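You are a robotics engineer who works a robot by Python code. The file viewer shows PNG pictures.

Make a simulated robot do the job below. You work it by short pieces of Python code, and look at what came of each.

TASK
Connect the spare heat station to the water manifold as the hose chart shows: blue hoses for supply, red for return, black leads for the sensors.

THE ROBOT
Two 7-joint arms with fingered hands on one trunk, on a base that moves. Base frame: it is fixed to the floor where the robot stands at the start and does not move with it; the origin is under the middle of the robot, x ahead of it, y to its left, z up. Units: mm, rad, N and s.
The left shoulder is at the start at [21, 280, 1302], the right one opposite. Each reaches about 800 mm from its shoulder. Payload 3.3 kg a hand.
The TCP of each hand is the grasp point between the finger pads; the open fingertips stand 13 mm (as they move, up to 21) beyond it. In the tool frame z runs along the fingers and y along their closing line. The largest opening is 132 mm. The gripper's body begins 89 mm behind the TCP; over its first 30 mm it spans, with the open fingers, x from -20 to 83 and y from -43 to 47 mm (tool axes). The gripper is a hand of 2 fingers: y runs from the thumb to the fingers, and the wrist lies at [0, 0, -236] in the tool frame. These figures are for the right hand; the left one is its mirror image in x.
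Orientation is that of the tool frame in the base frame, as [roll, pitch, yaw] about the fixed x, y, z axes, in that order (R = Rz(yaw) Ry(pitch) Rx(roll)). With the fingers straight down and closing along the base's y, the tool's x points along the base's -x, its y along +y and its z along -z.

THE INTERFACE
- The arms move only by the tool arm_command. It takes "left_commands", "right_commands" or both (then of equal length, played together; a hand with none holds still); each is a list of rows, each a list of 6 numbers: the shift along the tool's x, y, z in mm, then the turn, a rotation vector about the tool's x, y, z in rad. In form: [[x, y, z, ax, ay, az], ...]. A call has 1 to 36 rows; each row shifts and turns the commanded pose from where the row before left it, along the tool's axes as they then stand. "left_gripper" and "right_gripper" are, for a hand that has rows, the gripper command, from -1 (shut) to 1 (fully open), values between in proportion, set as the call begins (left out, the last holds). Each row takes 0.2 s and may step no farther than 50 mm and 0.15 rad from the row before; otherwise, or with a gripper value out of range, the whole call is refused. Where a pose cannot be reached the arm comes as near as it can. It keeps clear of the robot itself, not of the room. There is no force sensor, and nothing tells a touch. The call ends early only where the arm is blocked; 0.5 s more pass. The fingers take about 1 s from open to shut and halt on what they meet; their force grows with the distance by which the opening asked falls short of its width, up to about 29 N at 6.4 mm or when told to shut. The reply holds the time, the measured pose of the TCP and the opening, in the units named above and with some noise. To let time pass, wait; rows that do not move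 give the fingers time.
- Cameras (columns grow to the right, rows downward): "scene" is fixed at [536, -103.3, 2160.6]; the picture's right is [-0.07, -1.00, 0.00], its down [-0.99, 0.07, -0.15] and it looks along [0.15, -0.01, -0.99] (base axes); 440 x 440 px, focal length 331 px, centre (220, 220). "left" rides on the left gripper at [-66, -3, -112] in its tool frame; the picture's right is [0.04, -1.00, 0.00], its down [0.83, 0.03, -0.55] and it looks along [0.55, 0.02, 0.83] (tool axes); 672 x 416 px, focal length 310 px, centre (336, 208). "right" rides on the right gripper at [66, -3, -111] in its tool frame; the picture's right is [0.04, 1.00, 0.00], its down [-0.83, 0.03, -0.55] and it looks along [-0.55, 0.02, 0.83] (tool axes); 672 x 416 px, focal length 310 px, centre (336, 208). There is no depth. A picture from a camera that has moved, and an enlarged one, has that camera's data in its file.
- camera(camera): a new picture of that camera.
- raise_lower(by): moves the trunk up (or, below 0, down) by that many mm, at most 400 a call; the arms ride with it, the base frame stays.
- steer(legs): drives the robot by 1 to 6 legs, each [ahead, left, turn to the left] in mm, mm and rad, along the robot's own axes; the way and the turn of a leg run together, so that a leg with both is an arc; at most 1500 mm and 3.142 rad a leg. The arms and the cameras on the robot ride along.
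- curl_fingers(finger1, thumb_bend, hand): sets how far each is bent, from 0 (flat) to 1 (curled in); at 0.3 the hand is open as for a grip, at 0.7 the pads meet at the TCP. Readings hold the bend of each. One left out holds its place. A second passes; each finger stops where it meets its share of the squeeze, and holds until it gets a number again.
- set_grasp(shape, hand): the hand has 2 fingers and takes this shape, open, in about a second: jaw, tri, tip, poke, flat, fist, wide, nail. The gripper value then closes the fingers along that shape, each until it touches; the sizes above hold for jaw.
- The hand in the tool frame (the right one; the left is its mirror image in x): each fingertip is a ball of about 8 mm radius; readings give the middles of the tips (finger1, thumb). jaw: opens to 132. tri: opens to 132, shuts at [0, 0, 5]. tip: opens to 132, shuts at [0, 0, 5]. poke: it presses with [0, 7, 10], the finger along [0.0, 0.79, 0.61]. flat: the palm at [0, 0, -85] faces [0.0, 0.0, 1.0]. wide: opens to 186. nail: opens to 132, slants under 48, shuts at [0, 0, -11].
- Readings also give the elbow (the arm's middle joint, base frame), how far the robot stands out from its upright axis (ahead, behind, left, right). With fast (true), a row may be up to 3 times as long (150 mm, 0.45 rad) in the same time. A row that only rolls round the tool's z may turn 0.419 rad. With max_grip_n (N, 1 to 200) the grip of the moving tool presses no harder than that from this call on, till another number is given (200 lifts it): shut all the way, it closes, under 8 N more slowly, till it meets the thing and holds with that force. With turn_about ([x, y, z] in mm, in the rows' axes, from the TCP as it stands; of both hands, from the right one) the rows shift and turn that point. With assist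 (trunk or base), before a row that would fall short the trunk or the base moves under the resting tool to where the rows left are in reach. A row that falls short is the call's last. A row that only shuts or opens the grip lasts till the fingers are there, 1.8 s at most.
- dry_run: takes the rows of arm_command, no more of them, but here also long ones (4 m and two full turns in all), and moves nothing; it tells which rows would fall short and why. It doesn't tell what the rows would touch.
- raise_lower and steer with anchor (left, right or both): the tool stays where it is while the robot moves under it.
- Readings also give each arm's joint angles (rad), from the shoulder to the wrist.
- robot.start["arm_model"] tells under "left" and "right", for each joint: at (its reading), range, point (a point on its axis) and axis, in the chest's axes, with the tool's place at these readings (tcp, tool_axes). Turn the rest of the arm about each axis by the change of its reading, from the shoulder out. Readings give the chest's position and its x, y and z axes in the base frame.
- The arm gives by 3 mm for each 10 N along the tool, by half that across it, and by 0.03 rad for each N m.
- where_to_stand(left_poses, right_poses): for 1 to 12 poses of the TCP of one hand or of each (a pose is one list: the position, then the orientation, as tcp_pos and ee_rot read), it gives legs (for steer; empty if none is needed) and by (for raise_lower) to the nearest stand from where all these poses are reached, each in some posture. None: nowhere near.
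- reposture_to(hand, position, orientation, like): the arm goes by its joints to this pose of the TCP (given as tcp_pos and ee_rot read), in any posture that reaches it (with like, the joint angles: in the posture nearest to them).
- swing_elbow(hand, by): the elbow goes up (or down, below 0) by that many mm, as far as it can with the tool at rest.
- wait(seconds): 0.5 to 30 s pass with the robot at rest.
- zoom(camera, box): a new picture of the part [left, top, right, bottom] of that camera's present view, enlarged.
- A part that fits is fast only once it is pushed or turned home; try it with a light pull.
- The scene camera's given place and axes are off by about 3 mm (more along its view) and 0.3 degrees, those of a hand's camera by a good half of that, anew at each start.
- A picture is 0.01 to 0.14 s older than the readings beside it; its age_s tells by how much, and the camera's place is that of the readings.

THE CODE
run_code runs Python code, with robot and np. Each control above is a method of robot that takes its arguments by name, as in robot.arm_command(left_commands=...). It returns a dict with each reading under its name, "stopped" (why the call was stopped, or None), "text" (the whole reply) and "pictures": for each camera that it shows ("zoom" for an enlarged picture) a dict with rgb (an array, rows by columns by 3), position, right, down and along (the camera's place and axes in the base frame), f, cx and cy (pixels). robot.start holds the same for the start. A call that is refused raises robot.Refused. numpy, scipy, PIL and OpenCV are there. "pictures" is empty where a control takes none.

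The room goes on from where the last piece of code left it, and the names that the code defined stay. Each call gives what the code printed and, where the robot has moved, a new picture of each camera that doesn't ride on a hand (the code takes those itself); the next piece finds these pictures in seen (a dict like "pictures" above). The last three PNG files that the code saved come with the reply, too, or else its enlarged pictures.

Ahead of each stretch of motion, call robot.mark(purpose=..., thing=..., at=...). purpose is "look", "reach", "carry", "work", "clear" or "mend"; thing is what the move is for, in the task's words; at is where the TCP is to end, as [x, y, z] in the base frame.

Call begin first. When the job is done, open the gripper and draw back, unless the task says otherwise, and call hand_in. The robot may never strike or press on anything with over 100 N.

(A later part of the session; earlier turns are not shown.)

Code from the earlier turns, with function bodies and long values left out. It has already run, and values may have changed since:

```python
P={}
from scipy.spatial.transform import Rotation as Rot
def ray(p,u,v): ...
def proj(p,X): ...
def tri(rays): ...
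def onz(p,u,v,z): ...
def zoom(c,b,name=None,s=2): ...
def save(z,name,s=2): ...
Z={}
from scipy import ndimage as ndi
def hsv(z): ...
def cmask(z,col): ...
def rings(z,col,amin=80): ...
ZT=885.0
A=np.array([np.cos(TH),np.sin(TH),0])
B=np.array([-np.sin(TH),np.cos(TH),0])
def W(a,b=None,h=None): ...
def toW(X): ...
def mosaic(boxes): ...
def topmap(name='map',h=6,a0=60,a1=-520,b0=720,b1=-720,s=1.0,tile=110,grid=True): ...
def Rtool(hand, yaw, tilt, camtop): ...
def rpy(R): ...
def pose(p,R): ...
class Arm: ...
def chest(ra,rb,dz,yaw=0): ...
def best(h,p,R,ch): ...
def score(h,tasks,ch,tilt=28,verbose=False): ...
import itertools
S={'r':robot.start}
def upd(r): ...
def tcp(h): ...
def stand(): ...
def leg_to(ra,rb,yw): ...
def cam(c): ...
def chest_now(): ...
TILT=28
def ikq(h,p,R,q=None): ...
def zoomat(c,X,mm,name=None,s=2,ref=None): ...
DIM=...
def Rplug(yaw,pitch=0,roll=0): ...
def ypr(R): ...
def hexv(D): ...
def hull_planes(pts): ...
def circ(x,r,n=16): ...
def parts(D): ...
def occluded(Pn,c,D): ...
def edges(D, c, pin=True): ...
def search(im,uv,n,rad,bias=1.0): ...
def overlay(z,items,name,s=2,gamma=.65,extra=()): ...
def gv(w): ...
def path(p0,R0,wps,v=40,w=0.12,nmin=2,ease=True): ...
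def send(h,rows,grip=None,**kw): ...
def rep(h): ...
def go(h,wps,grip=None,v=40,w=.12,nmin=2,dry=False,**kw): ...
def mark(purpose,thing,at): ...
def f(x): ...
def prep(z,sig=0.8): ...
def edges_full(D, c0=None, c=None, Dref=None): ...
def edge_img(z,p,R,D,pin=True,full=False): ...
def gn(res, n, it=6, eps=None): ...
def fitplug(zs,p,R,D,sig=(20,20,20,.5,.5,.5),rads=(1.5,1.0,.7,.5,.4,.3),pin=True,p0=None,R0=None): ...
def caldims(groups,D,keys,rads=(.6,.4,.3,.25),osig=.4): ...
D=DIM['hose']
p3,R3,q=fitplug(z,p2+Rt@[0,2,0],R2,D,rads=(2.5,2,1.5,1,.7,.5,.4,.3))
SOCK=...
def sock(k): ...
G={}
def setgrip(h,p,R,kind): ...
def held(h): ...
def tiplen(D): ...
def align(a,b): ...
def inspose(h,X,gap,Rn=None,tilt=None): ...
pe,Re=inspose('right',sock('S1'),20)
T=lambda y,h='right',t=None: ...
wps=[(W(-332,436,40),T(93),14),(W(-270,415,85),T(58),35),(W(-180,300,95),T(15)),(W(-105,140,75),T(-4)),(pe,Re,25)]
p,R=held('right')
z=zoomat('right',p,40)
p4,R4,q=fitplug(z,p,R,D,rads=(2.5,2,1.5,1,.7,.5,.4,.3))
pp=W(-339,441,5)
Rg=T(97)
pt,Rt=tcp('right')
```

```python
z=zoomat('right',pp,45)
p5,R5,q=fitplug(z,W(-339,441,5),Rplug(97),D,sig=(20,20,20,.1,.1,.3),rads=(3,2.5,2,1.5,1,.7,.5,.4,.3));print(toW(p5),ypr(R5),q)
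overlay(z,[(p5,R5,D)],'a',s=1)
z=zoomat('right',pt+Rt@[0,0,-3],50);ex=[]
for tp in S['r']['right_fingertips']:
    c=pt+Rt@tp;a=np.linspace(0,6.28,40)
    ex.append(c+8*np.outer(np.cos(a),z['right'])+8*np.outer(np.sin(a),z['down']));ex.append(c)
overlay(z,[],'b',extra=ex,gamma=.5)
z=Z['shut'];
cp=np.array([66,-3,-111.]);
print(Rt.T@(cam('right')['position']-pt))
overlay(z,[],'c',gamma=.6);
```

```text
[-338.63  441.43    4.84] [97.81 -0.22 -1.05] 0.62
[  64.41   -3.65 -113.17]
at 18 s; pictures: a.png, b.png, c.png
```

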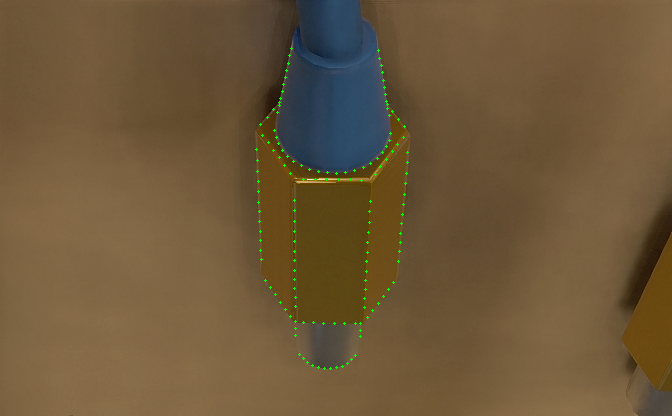

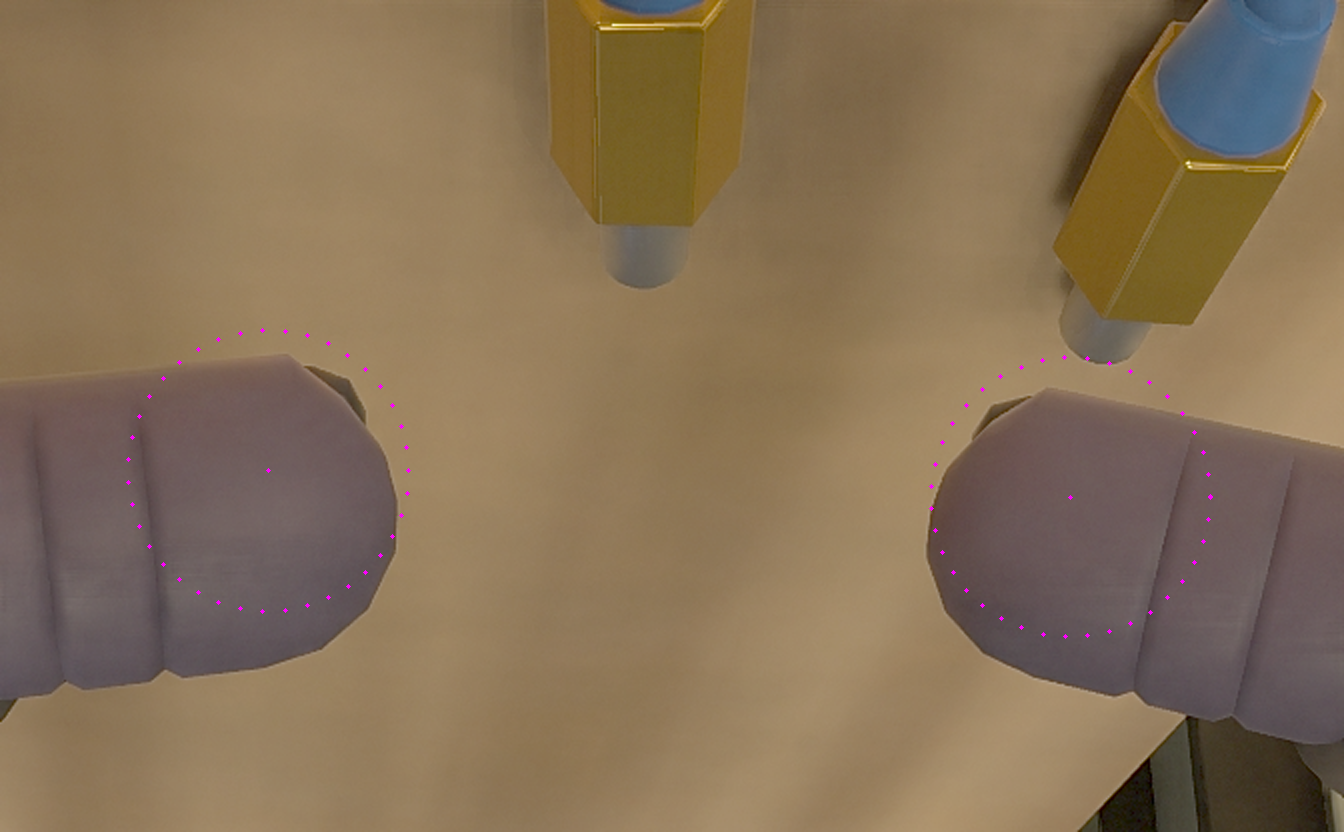

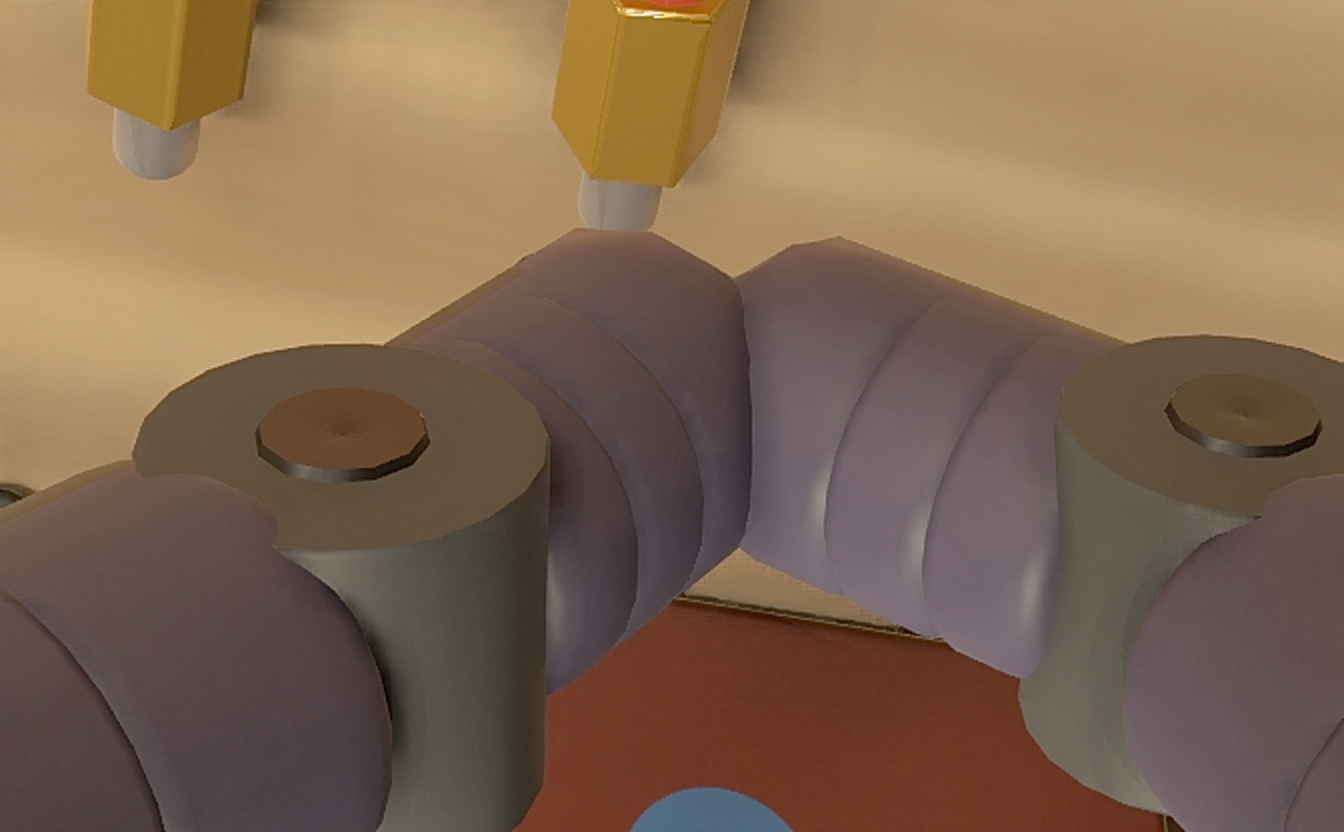

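```python
def Rc_(p): return np.stack([p['right'],p['down'],p['along']],1)
for nm,pic,tp,ee in[('start',P['right'],[239.3,-153.9,1241.0],[3.14,-0.002,3.139]),('L',P['r_L'],[512.9,137.6,1241.5],[3.139,-0.003,-2.613]),('h1',P['h1'],[547.1,201.8,996.3],[3.139,0.486,-1.311]),('h2',P['h2'],[541.1,242.1,929.2],[3.14,0.492,-1.334]),('now',cam('right'),S['r']['right_tcp_pos'],S['r']['right_ee_rot'])]:
    R=Rot.from_euler('xyz',ee).as_matrix();print(nm,R.T@(pic['position']-tp),np.degrees(Rot.from_matrix(R.T@Rc_(pic)).as_euler('xyz')))
R=Rot.from_euler('xyz',robot.start['left_ee_rot']).as_matrix();print(R.T@(P['left']['position']-robot.start['left_tcp_pos']),np.degrees(Rot.from_matrix(R.T@Rc_(P['left'])).as_euler('xyz')))
print(toW(Z['h3']['position']),toW(P['m1']['position']))
r=robot.dry_run(right_commands=[[0,0,0,0,0,0]]);print(r['text']);print([toW(pt+Rt@t) for t in S['r']['right_fingertips']],[pt+Rt@t for t in S['r']['right_fingertips']])
```

```text
start [  67.02   -1.99 -112.77] [-33.65   0.07  87.65]
L [  65.33   -1.94 -111.41] [-33.52  -0.11  87.81]
h1 [  66.51   -3.3  -112.73] [-33.68  -0.03  87.66]
h2 [  65.23   -1.19 -111.78] [-33.62  -0.08  87.64]
now [  64.41   -3.65 -113.17] [-33.66  -0.03  87.82]
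[ -67.09   -2.49 -113.27] [-33.58   0.01 -87.7 ]
[-327.42  326.82   78.8 ] [-285.69  269.2   163.2 ]
every row is in reach
right fingertips at the last pose, as now bent (base frame): [[516.0, 227.0, 941.0], [560.0, 241.0, 941.0]]
[array([-360.36,  415.88,   55.67]), array([-314.81,  421.58,   55.68])] [array([515.  , 228.18, 940.67]), array([558.86, 241.71, 940.68])]
at 18 s; pictures: scene
```

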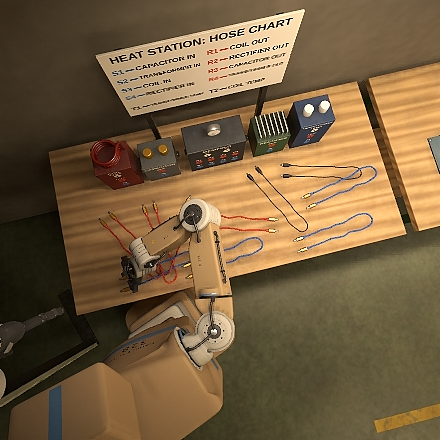

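```python
MT={'right':(np.array([65.8,-2.7,-111.6]),Rot.from_euler('xyz',[-33.63,-0.03,87.72],degrees=True).as_matrix()),
    'left':(np.array([-66.2,-2.7,-112.2]),Rot.from_euler('xyz',[-33.6,0.02,-87.71],degrees=True).as_matrix())}
def tcp_of(h,p):
    R=Rot.from_matrix(Rc_(p)).as_matrix()@MT[h][1].T;return p['position']-R@MT[h][0],R
def tcp(h): return tcp_of(h,cam(h))
PIN={'right':np.array([0,0.4,5.0]),'left':np.array([0,0.4,5.0])}
def rolled(R,d,deg):
    for s in(1,-1):
        R2=Rot.from_rotvec(d*s*np.radians(abs(deg))).as_matrix()@R
        if (R2[2,1]-R[2,1])*deg<=0: return R2
def plugview(h,p,R,Dk,name=None,mm=38,s=1,rads=(2.5,2,1.5,1,.7,.5,.4,.3),**k):
    z=zoomat(h,p,mm);p,R,q=fitplug(z,p,R,Dk,rads=rads,**k);pt,Rt=tcp_of(h,z)
    print('plug',toW(p),ypr(R),q,'in tool',Rt.T@(p-pt))
    if name: overlay(z,[(p,R,Dk)],name,s=s)
    return p,R,z
upd(robot.set_grasp(shape='jaw',hand='right'))
d5=R5[:,0]*[1,1,0];Rg=rolled(T(97.8),d5,3)
pg=p5-1.5*d5+[0,0,-0.6]-Rg@PIN['right'];print(toW(pg))
pt,Rt=tcp('right')
rows=path(pt,Rt,[(pg-Rg[:,2]*30,Rg)],nmin=5,ease=False)+path(pg-Rg[:,2]*30,Rg,[(pg,Rg)],v=10)
send('right',rows,grip=34);rep('right');print(S['r']['right_fingertips'])
p6,R6,z=plugview('right',p5,R5,D,'a',s=2,mm=45)
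```

```text
[-337.94  437.64    8.67]
right tcpW [-336.96  436.71    9.55] w 31.1 q [ 1.4   0.47 -1.99  2.01 -0.65 -0.43 -0.07] t 21.4
[[0.3, 19.2, 3.2], [0.0, -25.1, 4.4]]
plug [-335.96  440.27    4.07] [95.63 -0.51 -0.75] 0.71 in tool [-0.41 -1.18  6.49]
at 21 s; pictures: scene, a.png
```

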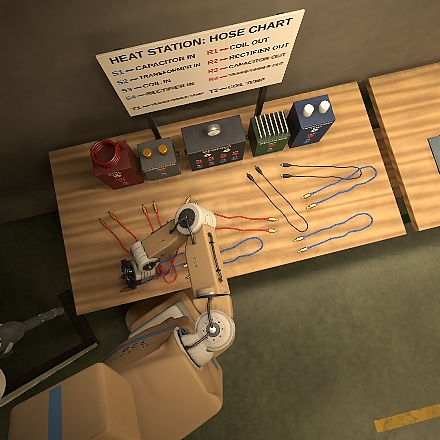

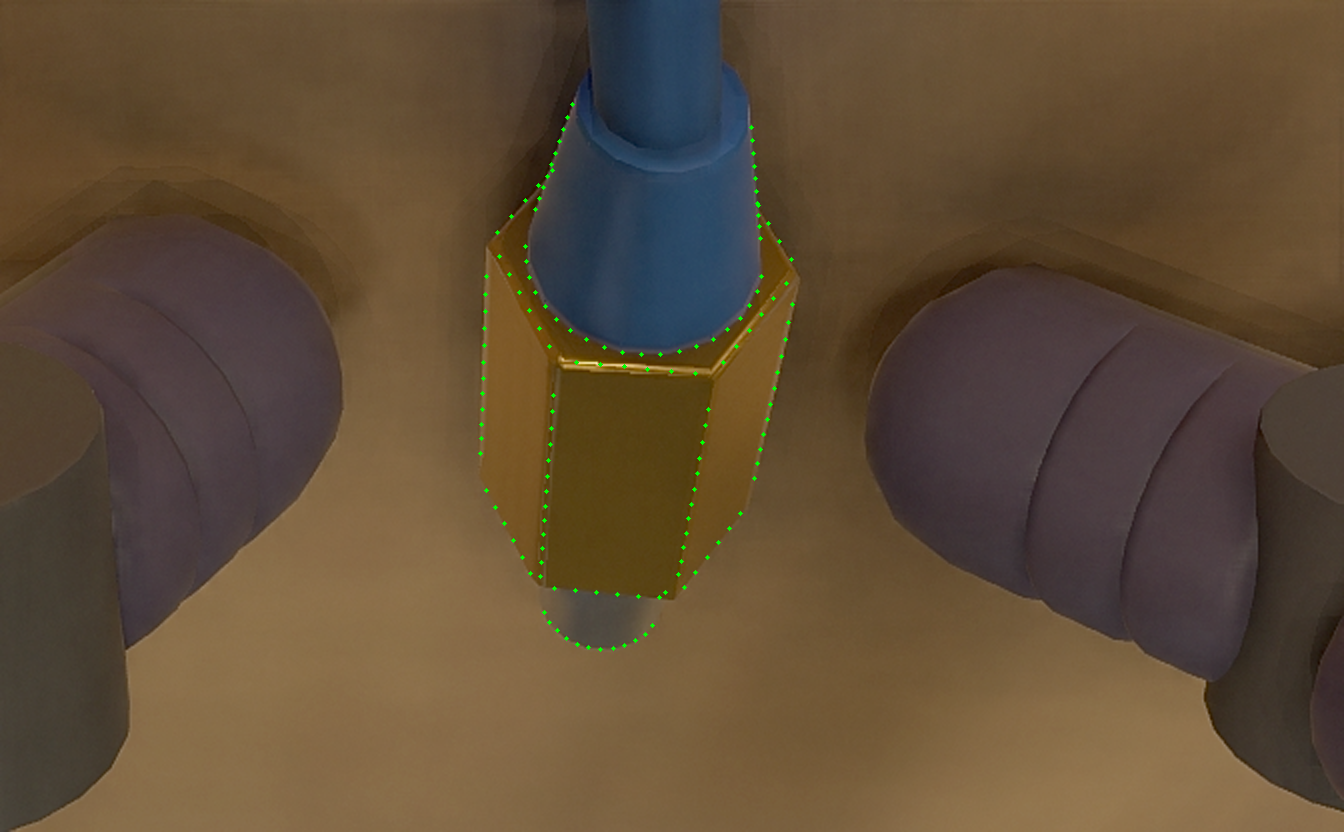

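```python
send('right',[[0]*6]*4,grip=0);rep('right');print(S['r']['right_fingertips'],S['r']['right_bend'])
p7,R7,z=plugview('right',p6+[0,0,0],R6,D,'a',s=2,mm=38)
```

```text
right tcpW [-338.83  436.71   10.74] w 10.8 q [ 1.4   0.47 -1.99  2.01 -0.65 -0.43 -0.07] t 23.1
[[0.2, 14.9, 5.0], [0.2, -10.8, 5.4]] [0.66, 0.68]
plug [-338.47  454.41   -4.41] [98.76  2.96 20.59] 0.18 in tool [-8.26 -2.06 21.69]
at 23 s; pictures: scene, a.png
```

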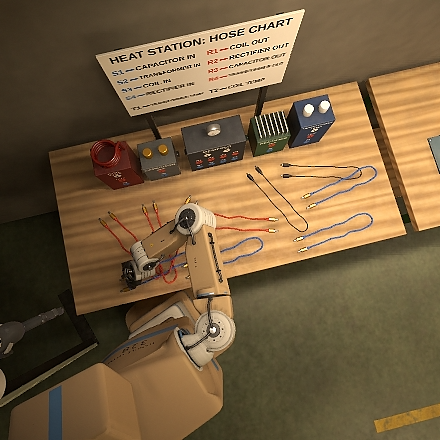

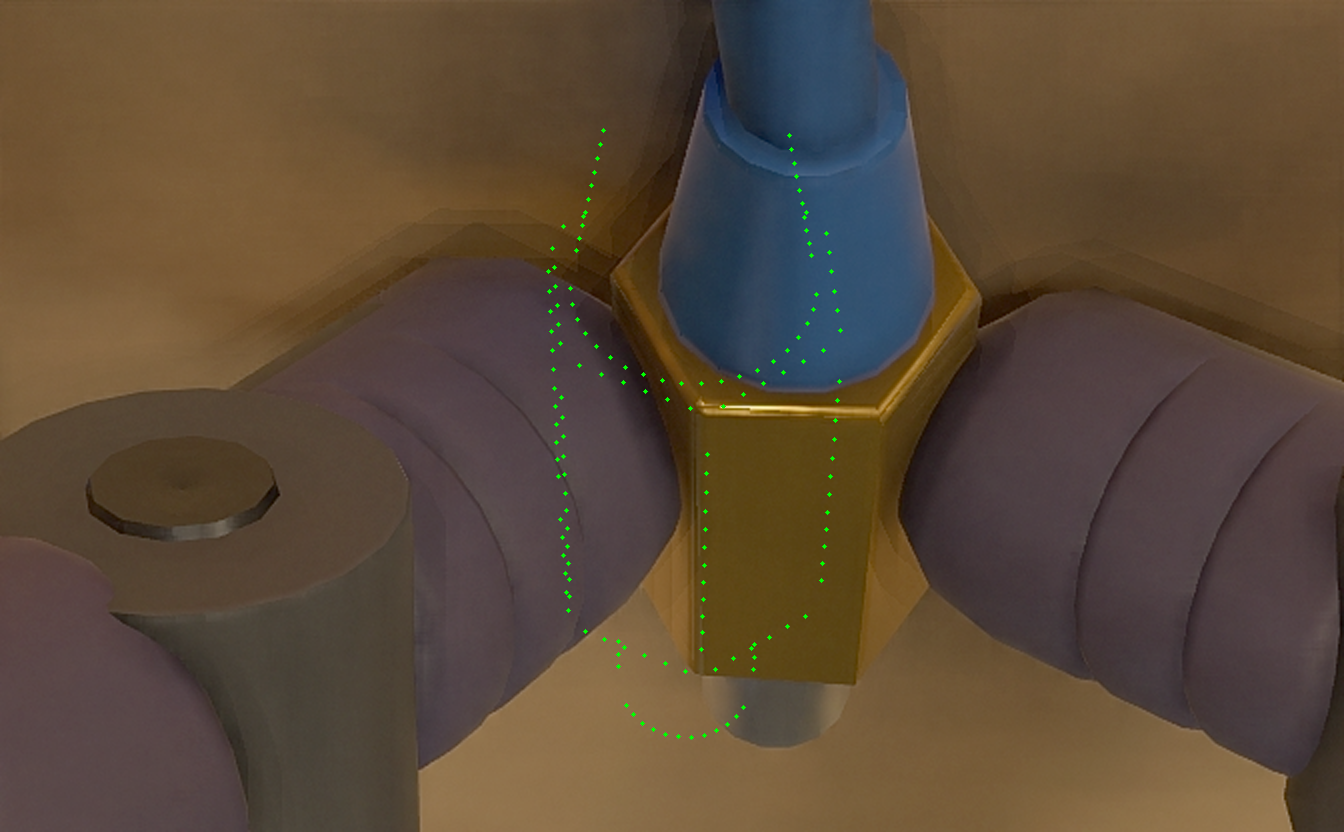

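```python
def fingermask(z):
    h=hsv(z);m=(h[...,0]>118)&(h[...,1]<130)|((h[...,0]<6)&(h[...,1]<110))
    m=ndi.binary_opening(m,iterations=4);return ~ndi.binary_dilation(m,iterations=4)
def multifit(z,p,R,Dk,dy=(0,),dx=(0,),rolls=(0,),dp=(0,),dyaw=(0,),rads=(2,1.5,1,.7,.5,.4,.3),**k):
    out=[]
    for a,b,c,e,f in itertools.product(dy,dx,rolls,dp,dyaw):
        Ri=R@Rot.from_euler('ZYX',[f,-e,c],degrees=True).as_matrix()
        try: out.append(fitplug(z,p+a*np.array(z['right'])+b*np.array(z['down']),Ri,Dk,rads=rads,p0=p,R0=Ri,**k))
        except Exception as ex: pass
    return max(out,key=lambda o:o[2])
z['mask']=fingermask(z)
p7,R7,q=multifit(z,p6,R6,D,dy=(2,4,6),sig=(3,8,3,.3,.2,.2));pt,Rt=tcp_of('right',z);print(toW(p7),ypr(R7),q,Rt.T@(p7-pt))
overlay(z,[(p7,R7,D)],'a',s=1);setgrip('right',p7,R7,'hose')
go('right',[(pt+[0,0,10],Rt)],v=5,nmin=2);print(S['r']['right_fingertips'])
z=zoomat('right',held('right')[0],45);overlay(z,[(*held('right'),D)],'b');
```

```text
[-341.32  439.67    4.31] [99.31 -0.27 -0.6 ] 0.69 [0.07 2.37 7.12]
rows 4 err [ 1.15 -0.09 -2.96] [-0.14 -0.36 -0.  ]
right tcpW [-337.69  436.62   17.78] w 6.8 q [ 1.42  0.48 -1.98  2.04 -0.68 -0.43 -0.04] t 24.2
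[[-0.1, 8.8, 3.1], [-0.2, -6.2, 3.0]]
at 24 s; pictures: scene, a.png, b.png
```

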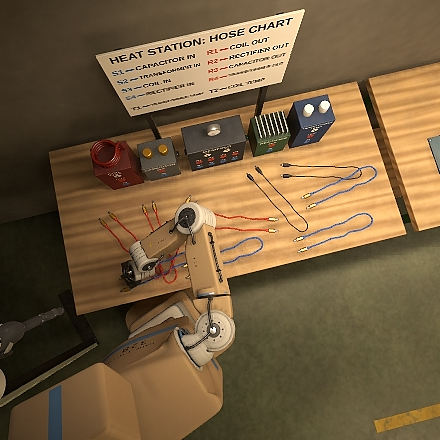

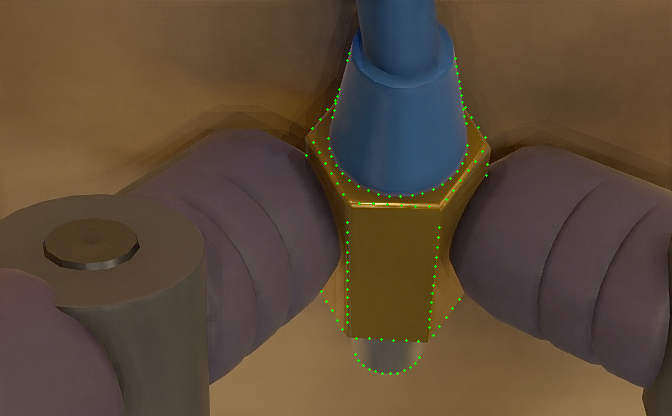

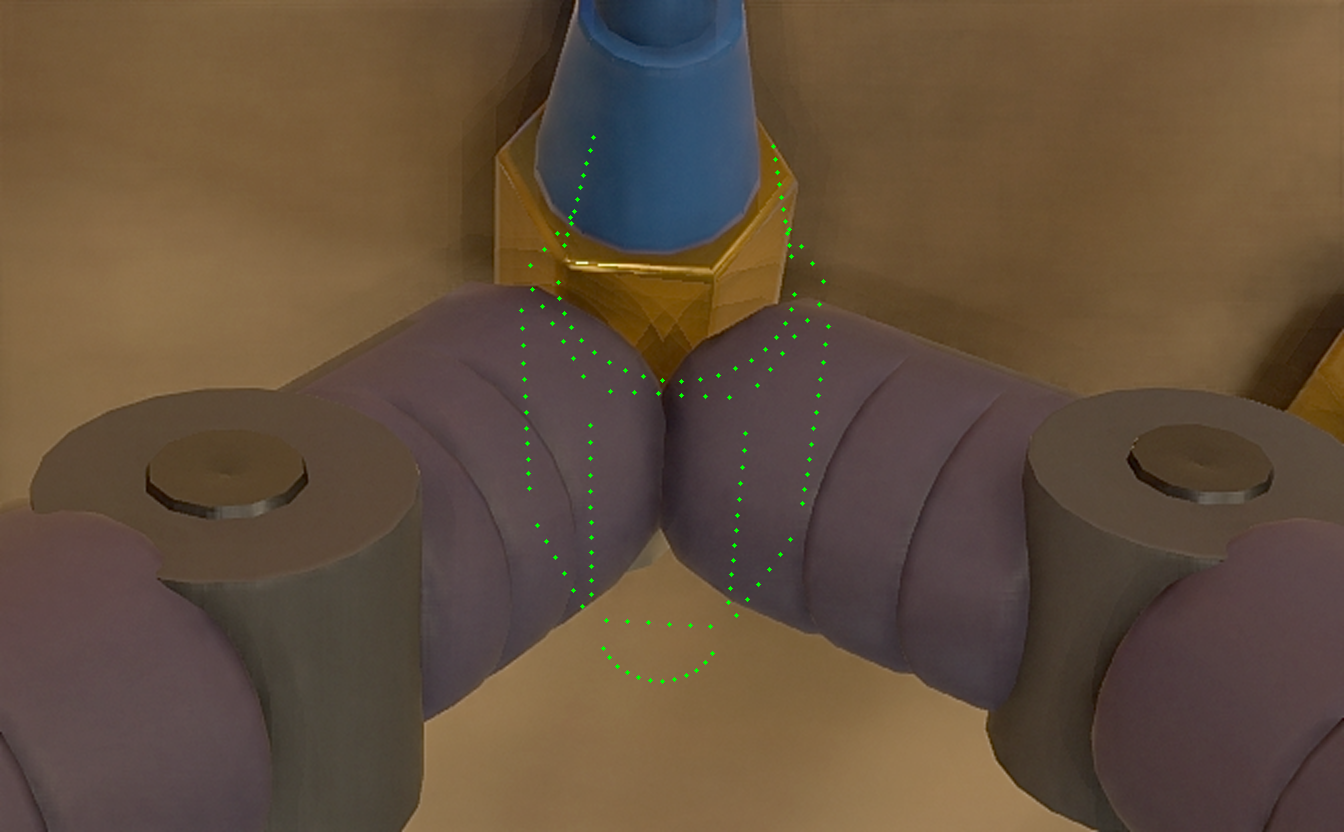

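```python
z=zoomat('right',p7,45);z['mask']=fingermask(z)
p8,R8,q=multifit(z,p7,R7,D,dy=(-1,1),sig=(3,8,3,.3,.2,.2));print(toW(p8),ypr(R8),q)
pt,Rt=tcp('right')
d8=R8[:,0]*[1,1,0];Rg=T(ypr(R8)[0])
pg=p8-1.5*d8-Rg@PIN['right'];pg[2]=ZT+5.0
rows=path(pt,Rt,[(pt+[0,0,1],Rg)],nmin=3,ease=False)+path(pt+[0,0,1],Rg,[(pg,Rg)],v=4)
send('right',rows,grip=30);rep('right');print(toW(pg),S['r']['right_fingertips'])
z=zoomat('right',p8,45);z['mask']=fingermask(z)
p9,R9,q=multifit(z,p8,R8,D,dy=(-2,0,2),sig=(3,8,3,.3,.2,.2));pt,Rt=tcp_of('right',z);print(toW(p9),ypr(R9),q,Rt.T@(p9-pt))
overlay(z,[(p9,R9,D)],'a',extra=[pt+Rt@t for t in S['r']['right_fingertips']]);
_=zoomat('scene',np.array(S['r']['left_tcp_pos']),200,'b')
```

```text
[-340.07  438.83    4.27] [105.23  -2.97  11.85] 0.26
right tcpW [-337.57  436.01    9.55] w 27.7 q [ 1.41  0.49 -1.98  1.94 -0.64 -0.25 -0.21] t 26.5
[-338.67  435.22    5.  ] [[0.7, 17.5, 3.9], [0.2, -22.4, 3.7]]
[-337.61  439.93    4.12] [97.19 -0.58  0.53] 0.71 [-0.74 -0.95  6.59]
at 26 s; pictures: scene, a.png, b.png
```

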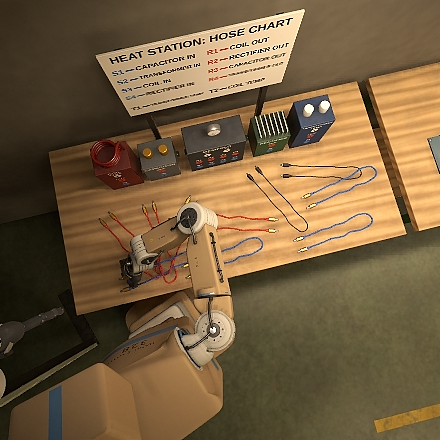

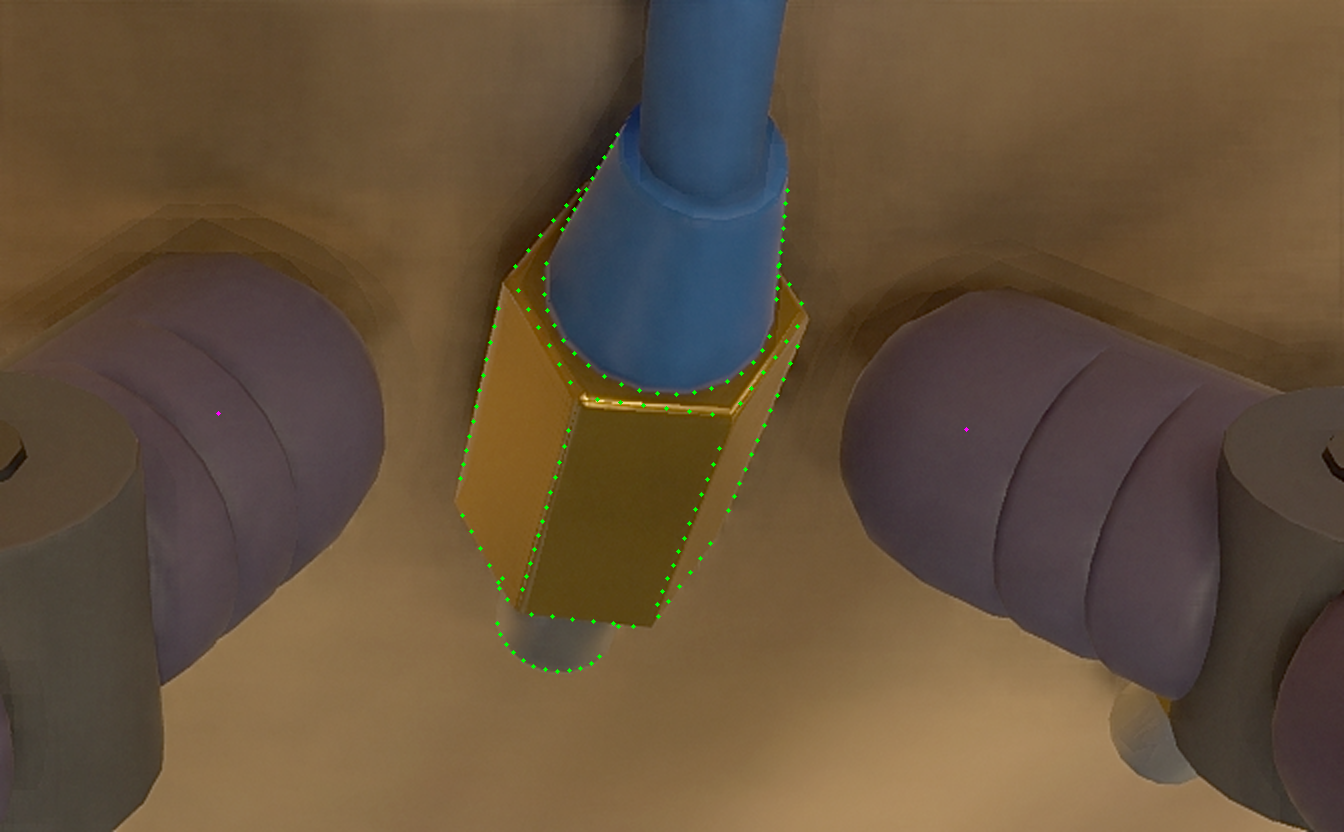

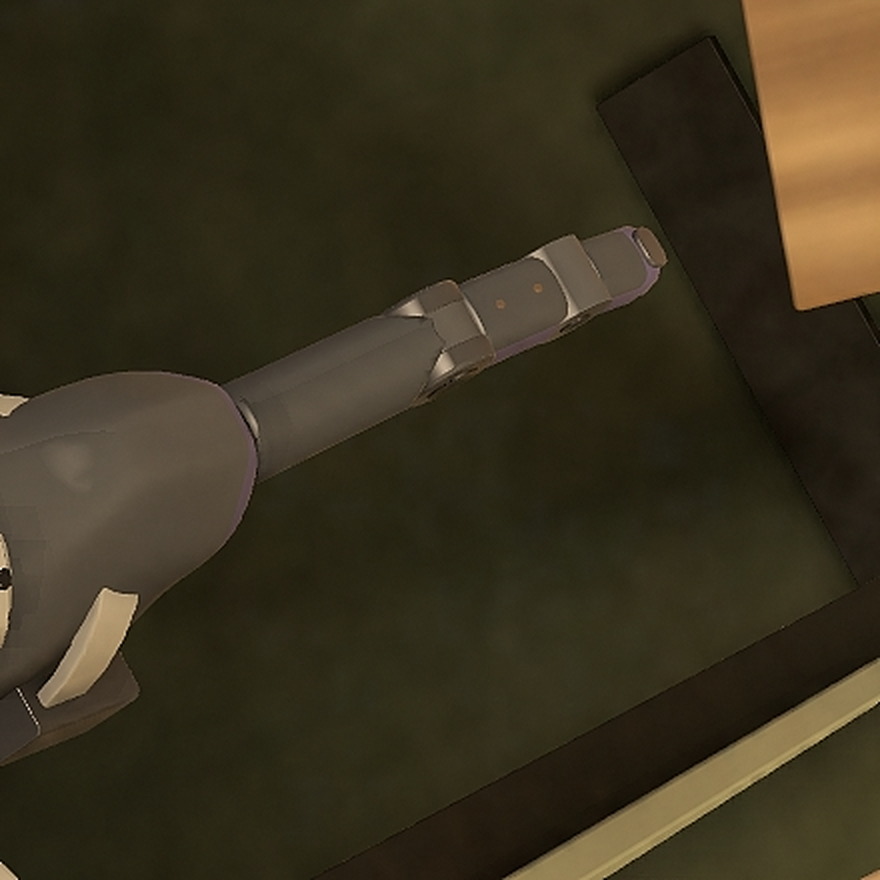

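```python
pt,Rt=tcp('right')
Rg=T(96)
# commanded pose stands about 4.5 mm under the true one
rows=path(pt,Rt,[(pt+[0,0,6.5]+A*3,Rg,5),(pt+[0,0,7]+A*19,Rg,8),(pt+[0,0,45]+A*16-B*15,Rg,20)])
send('right',rows)
upd(robot.set_grasp(shape='nail',hand='right'));rep('right')
z=zoomat('right',p9+A*14,55)
pa,Ra,q=multifit(z,p9+A*12,R9,D,dy=(-6,-3,0,3,6),dyaw=(-10,-5,0),sig=(5,10,2,.3,.2,.3));print(toW(pa),ypr(Ra),q)
overlay(z,[(pa,Ra,D)],'a');
```

```text
right tcpW [-321.72  421.03   49.36] w 125.5 q [ 1.51  0.56 -1.94  2.08 -0.74 -0.29  0.03] t 29.2
[-331.38  442.05    3.82] [93.16 -0.42 -1.71] 0.62
at 29 s; pictures: scene, a.png
```

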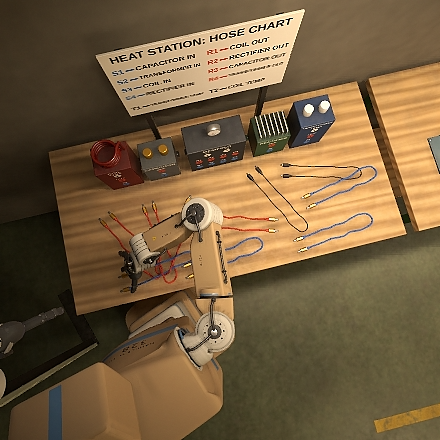

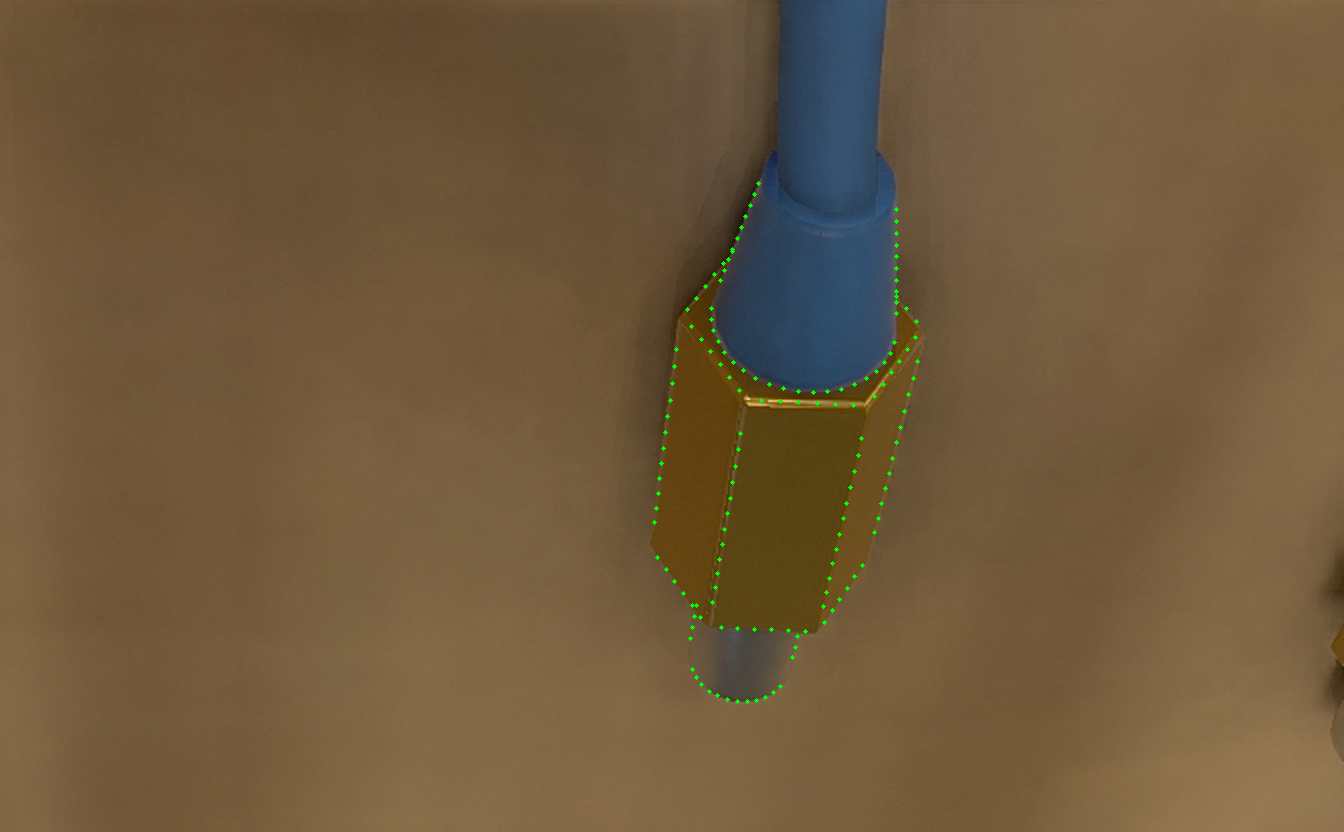

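```python
PIN={'right':np.array([0,0.4,-11.0]),'left':np.array([0,0.4,-11.0])}
pt,Rt=tcp('right')
Rg=T(93.2);da=Rplug(93.2)[:,0]
pg=pa-1.5*da+A*3;pg[2]=ZT+2.5;pg=pg-Rg@PIN['right']
rows=path(pt,Rt,[(pg-Rg[:,2]*30-A*3,Rg)],nmin=6,ease=False)+path(pg-Rg[:,2]*30-A*3,Rg,[(pg-Rg[:,2]*10-A*2,Rg),(pg,Rg)],v=8)
send('right',rows,grip=28);rep('right');print(toW(pg),S['r']['right_fingertips'])
z=zoomat('right',pa,60);z['mask']=fingermask(z)
pb,Rb,q=multifit(z,pa,Ra,D,dy=(-2,0,2),sig=(3,8,3,.3,.2,.2));pt,Rt=tcp_of('right',z);print(toW(pb),ypr(Rb),q,Rt.T@(pb-pt))
overlay(z,[(pb,Rb,D)],'a',extra=[pt+Rt@t for t in S['r']['right_fingertips']]);
```

```text
right tcpW [-328.    444.68   -4.18] w 29.2 q [ 1.35  0.46 -1.97  1.92 -0.64 -0.4  -0.04] t 31.9
[-328.18  445.74   -7.21] [[-0.4, 22.0, -10.8], [0.4, -21.7, -10.1]]
[-331.1   440.52    4.79] [93.26 -0.29  1.12] 0.64 [-0.72  3.32 -9.78]
at 32 s; pictures: scene, a.png
```

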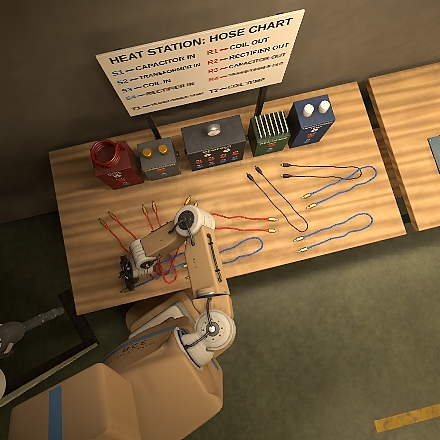

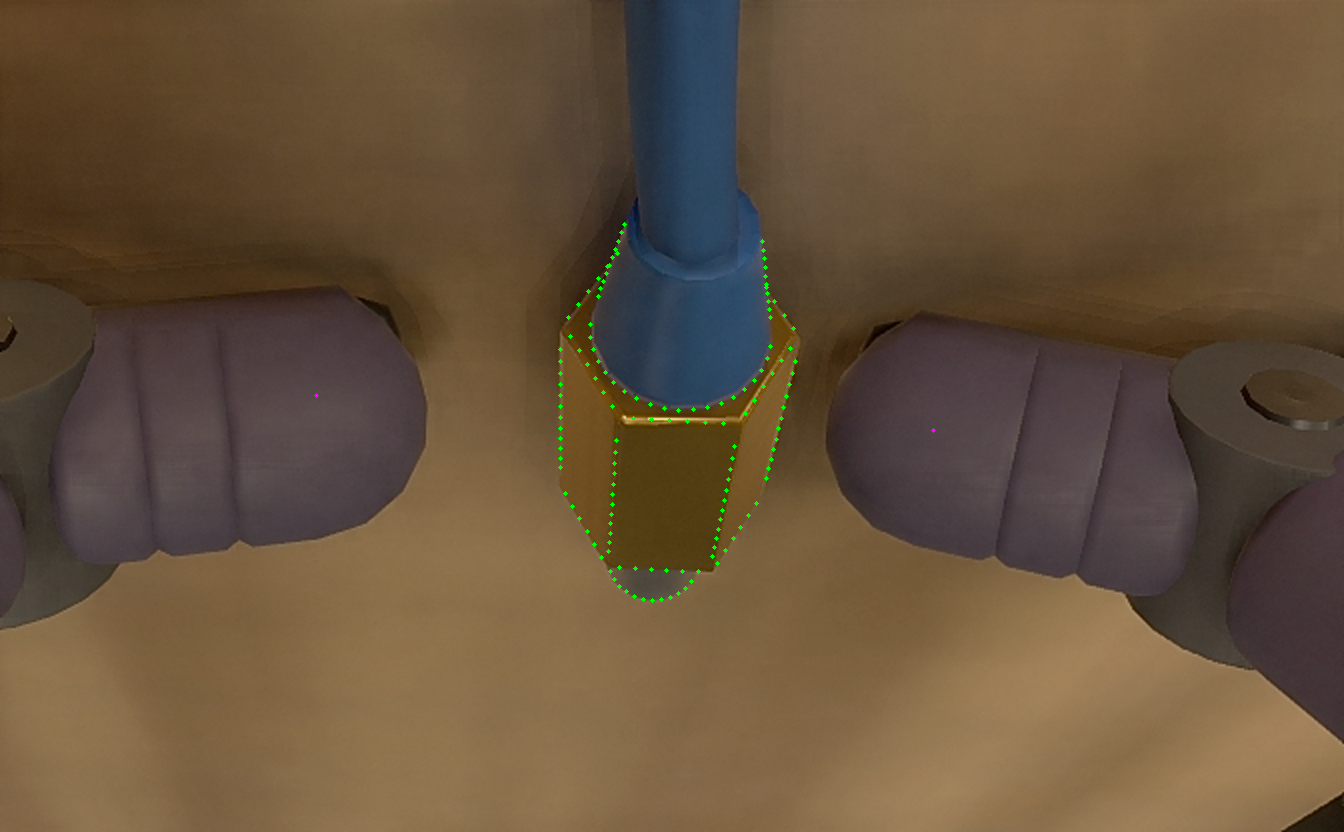

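```python
def look(h,p,R,Dk,name=None,mm=40,s=1,sig=(3,8,3,.3,.3,.3),**k):
    z=zoomat(h,p,mm);z['mask']=fingermask(z)
    p,R,q=multifit(z,p,R,Dk,sig=sig,**k);pt,Rt=tcp_of(h,z)
    print('plug',toW(p),ypr(R),'q',q,'in tool',Rt.T@(p-pt))
    if name: overlay(z,[(p,R,Dk)],name,s=s)
    return p,R,q
send('right',[[0]*6]*2,grip=0,max_grip_n=12);rep('right');print(S['r']['right_fingertips'])
pc,Rc2,q=look('right',pb,Rb,D,'a',s=2,dy=(-4,-2,0));setgrip('right',pc,Rc2,'hose')
pt,Rt=tcp('right')
go('right',[(pt+[0,0,15],Rt)],v=8,nmin=2);print(S['r']['right_fingertips'])
pd,Rd,q=look('right',*held('right'),D,'b',s=2,dy=(-1,1),dx=(0,-3),rolls=(0,-15,15),dp=(0,8))
```

```text
right tcpW [-327.89  446.9    -4.34] w 13.4 q [ 1.35  0.46 -1.97  1.92 -0.64 -0.4  -0.04] t 32.9
[[-0.5, 14.4, -10.6], [0.0, -14.6, -11.3]]
plug [-327.26  443.35    4.37] [90.37 -0.2  -1.06] q 0.67 in tool [-0.93 -0.47 -9.37]
rows 4 err [-1.83 -2.2  -2.4 ] [-0.11  0.15  0.04]
right tcpW [-329.72  444.7     8.26] w 9.6 q [ 1.38  0.46 -1.95  1.96 -0.68 -0.4   0.01] t 34.1
[[0.1, 11.9, -10.8], [0.0, -14.6, -11.3]]
plug [-328.37  441.23   15.14] [91.88  9.51 -1.03] q 0.67 in tool [-0.09 -1.16 -7.74]
at 34 s; pictures: scene, a.png, b.png
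```

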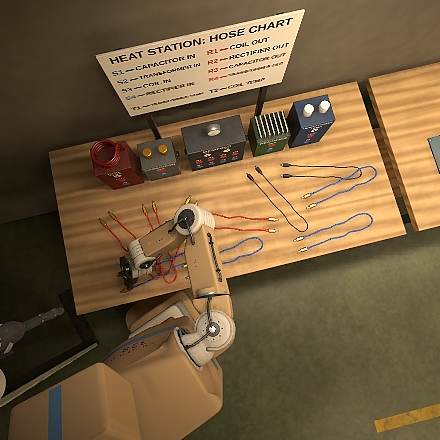

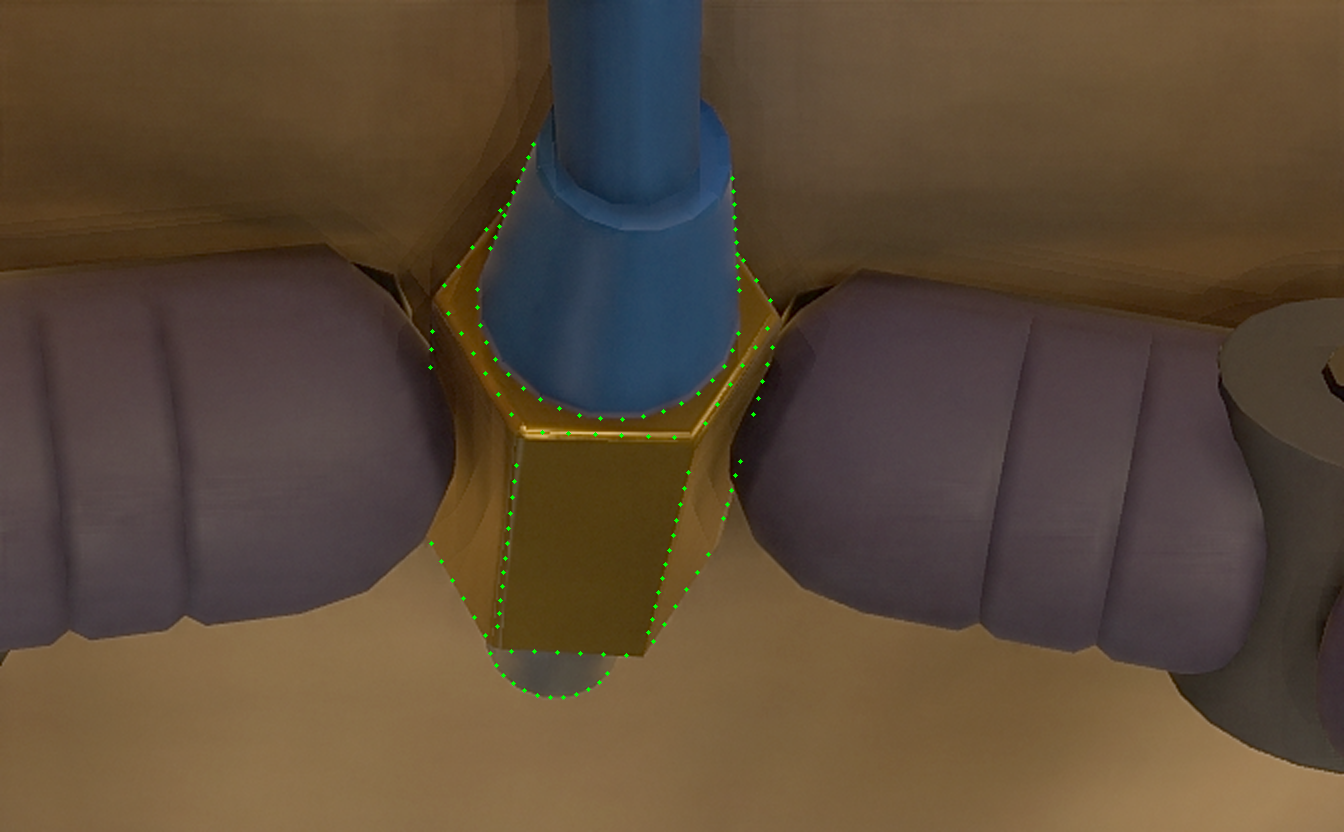

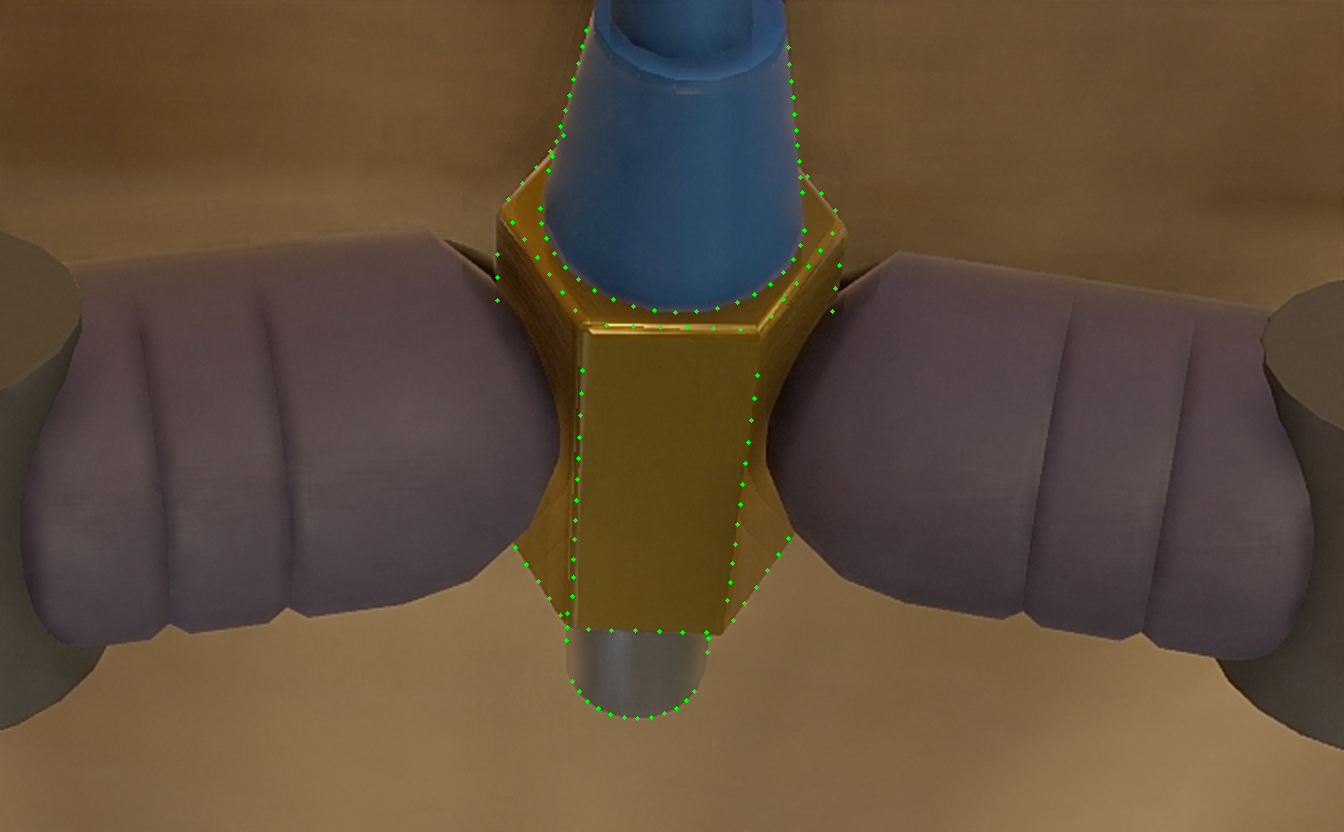

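```python
setgrip('right',pd,Rd,'hose')
mark('carry','blue hose to S1',inspose('right',sock('S1'),-13.6)[0])
wps=[(W(-322,442,35),T(86),14),(W(-265,415,70),T(55),30),(W(-185,310,80),T(18),35)]
r=go('right',wps);print(S['r']['right_fingertips'])
pd,Rd,q=look('right',*held('right'),D,'a',s=2,dy=(-1,1),dx=(0,-2),dp=(0,10,20),dyaw=(-8,0,8))
save(cam('right'),'b')
_=topmap('c',a0=60,a1=-480,b0=620,b1=-100,s=1.5)
```

```text
rows 14 err [-0.39  1.36  0.17] [ 0.02  0.05 -0.14]
right tcpW [-185.39  311.36   80.17] w 7.6 q [ 1.63  0.59 -1.92  2.13 -1.26 -0.62  1.54] t 37.5
[[-1.1, 11.6, -10.1], [1.0, -14.2, -11.1]]
plug [-188.03  309.65   86.42] [16.65 26.66 -3.11] q 0.66 in tool [-0.25 -0.82 -6.94]
at 37 s; pictures: scene, a.png, b.png, c.png
```

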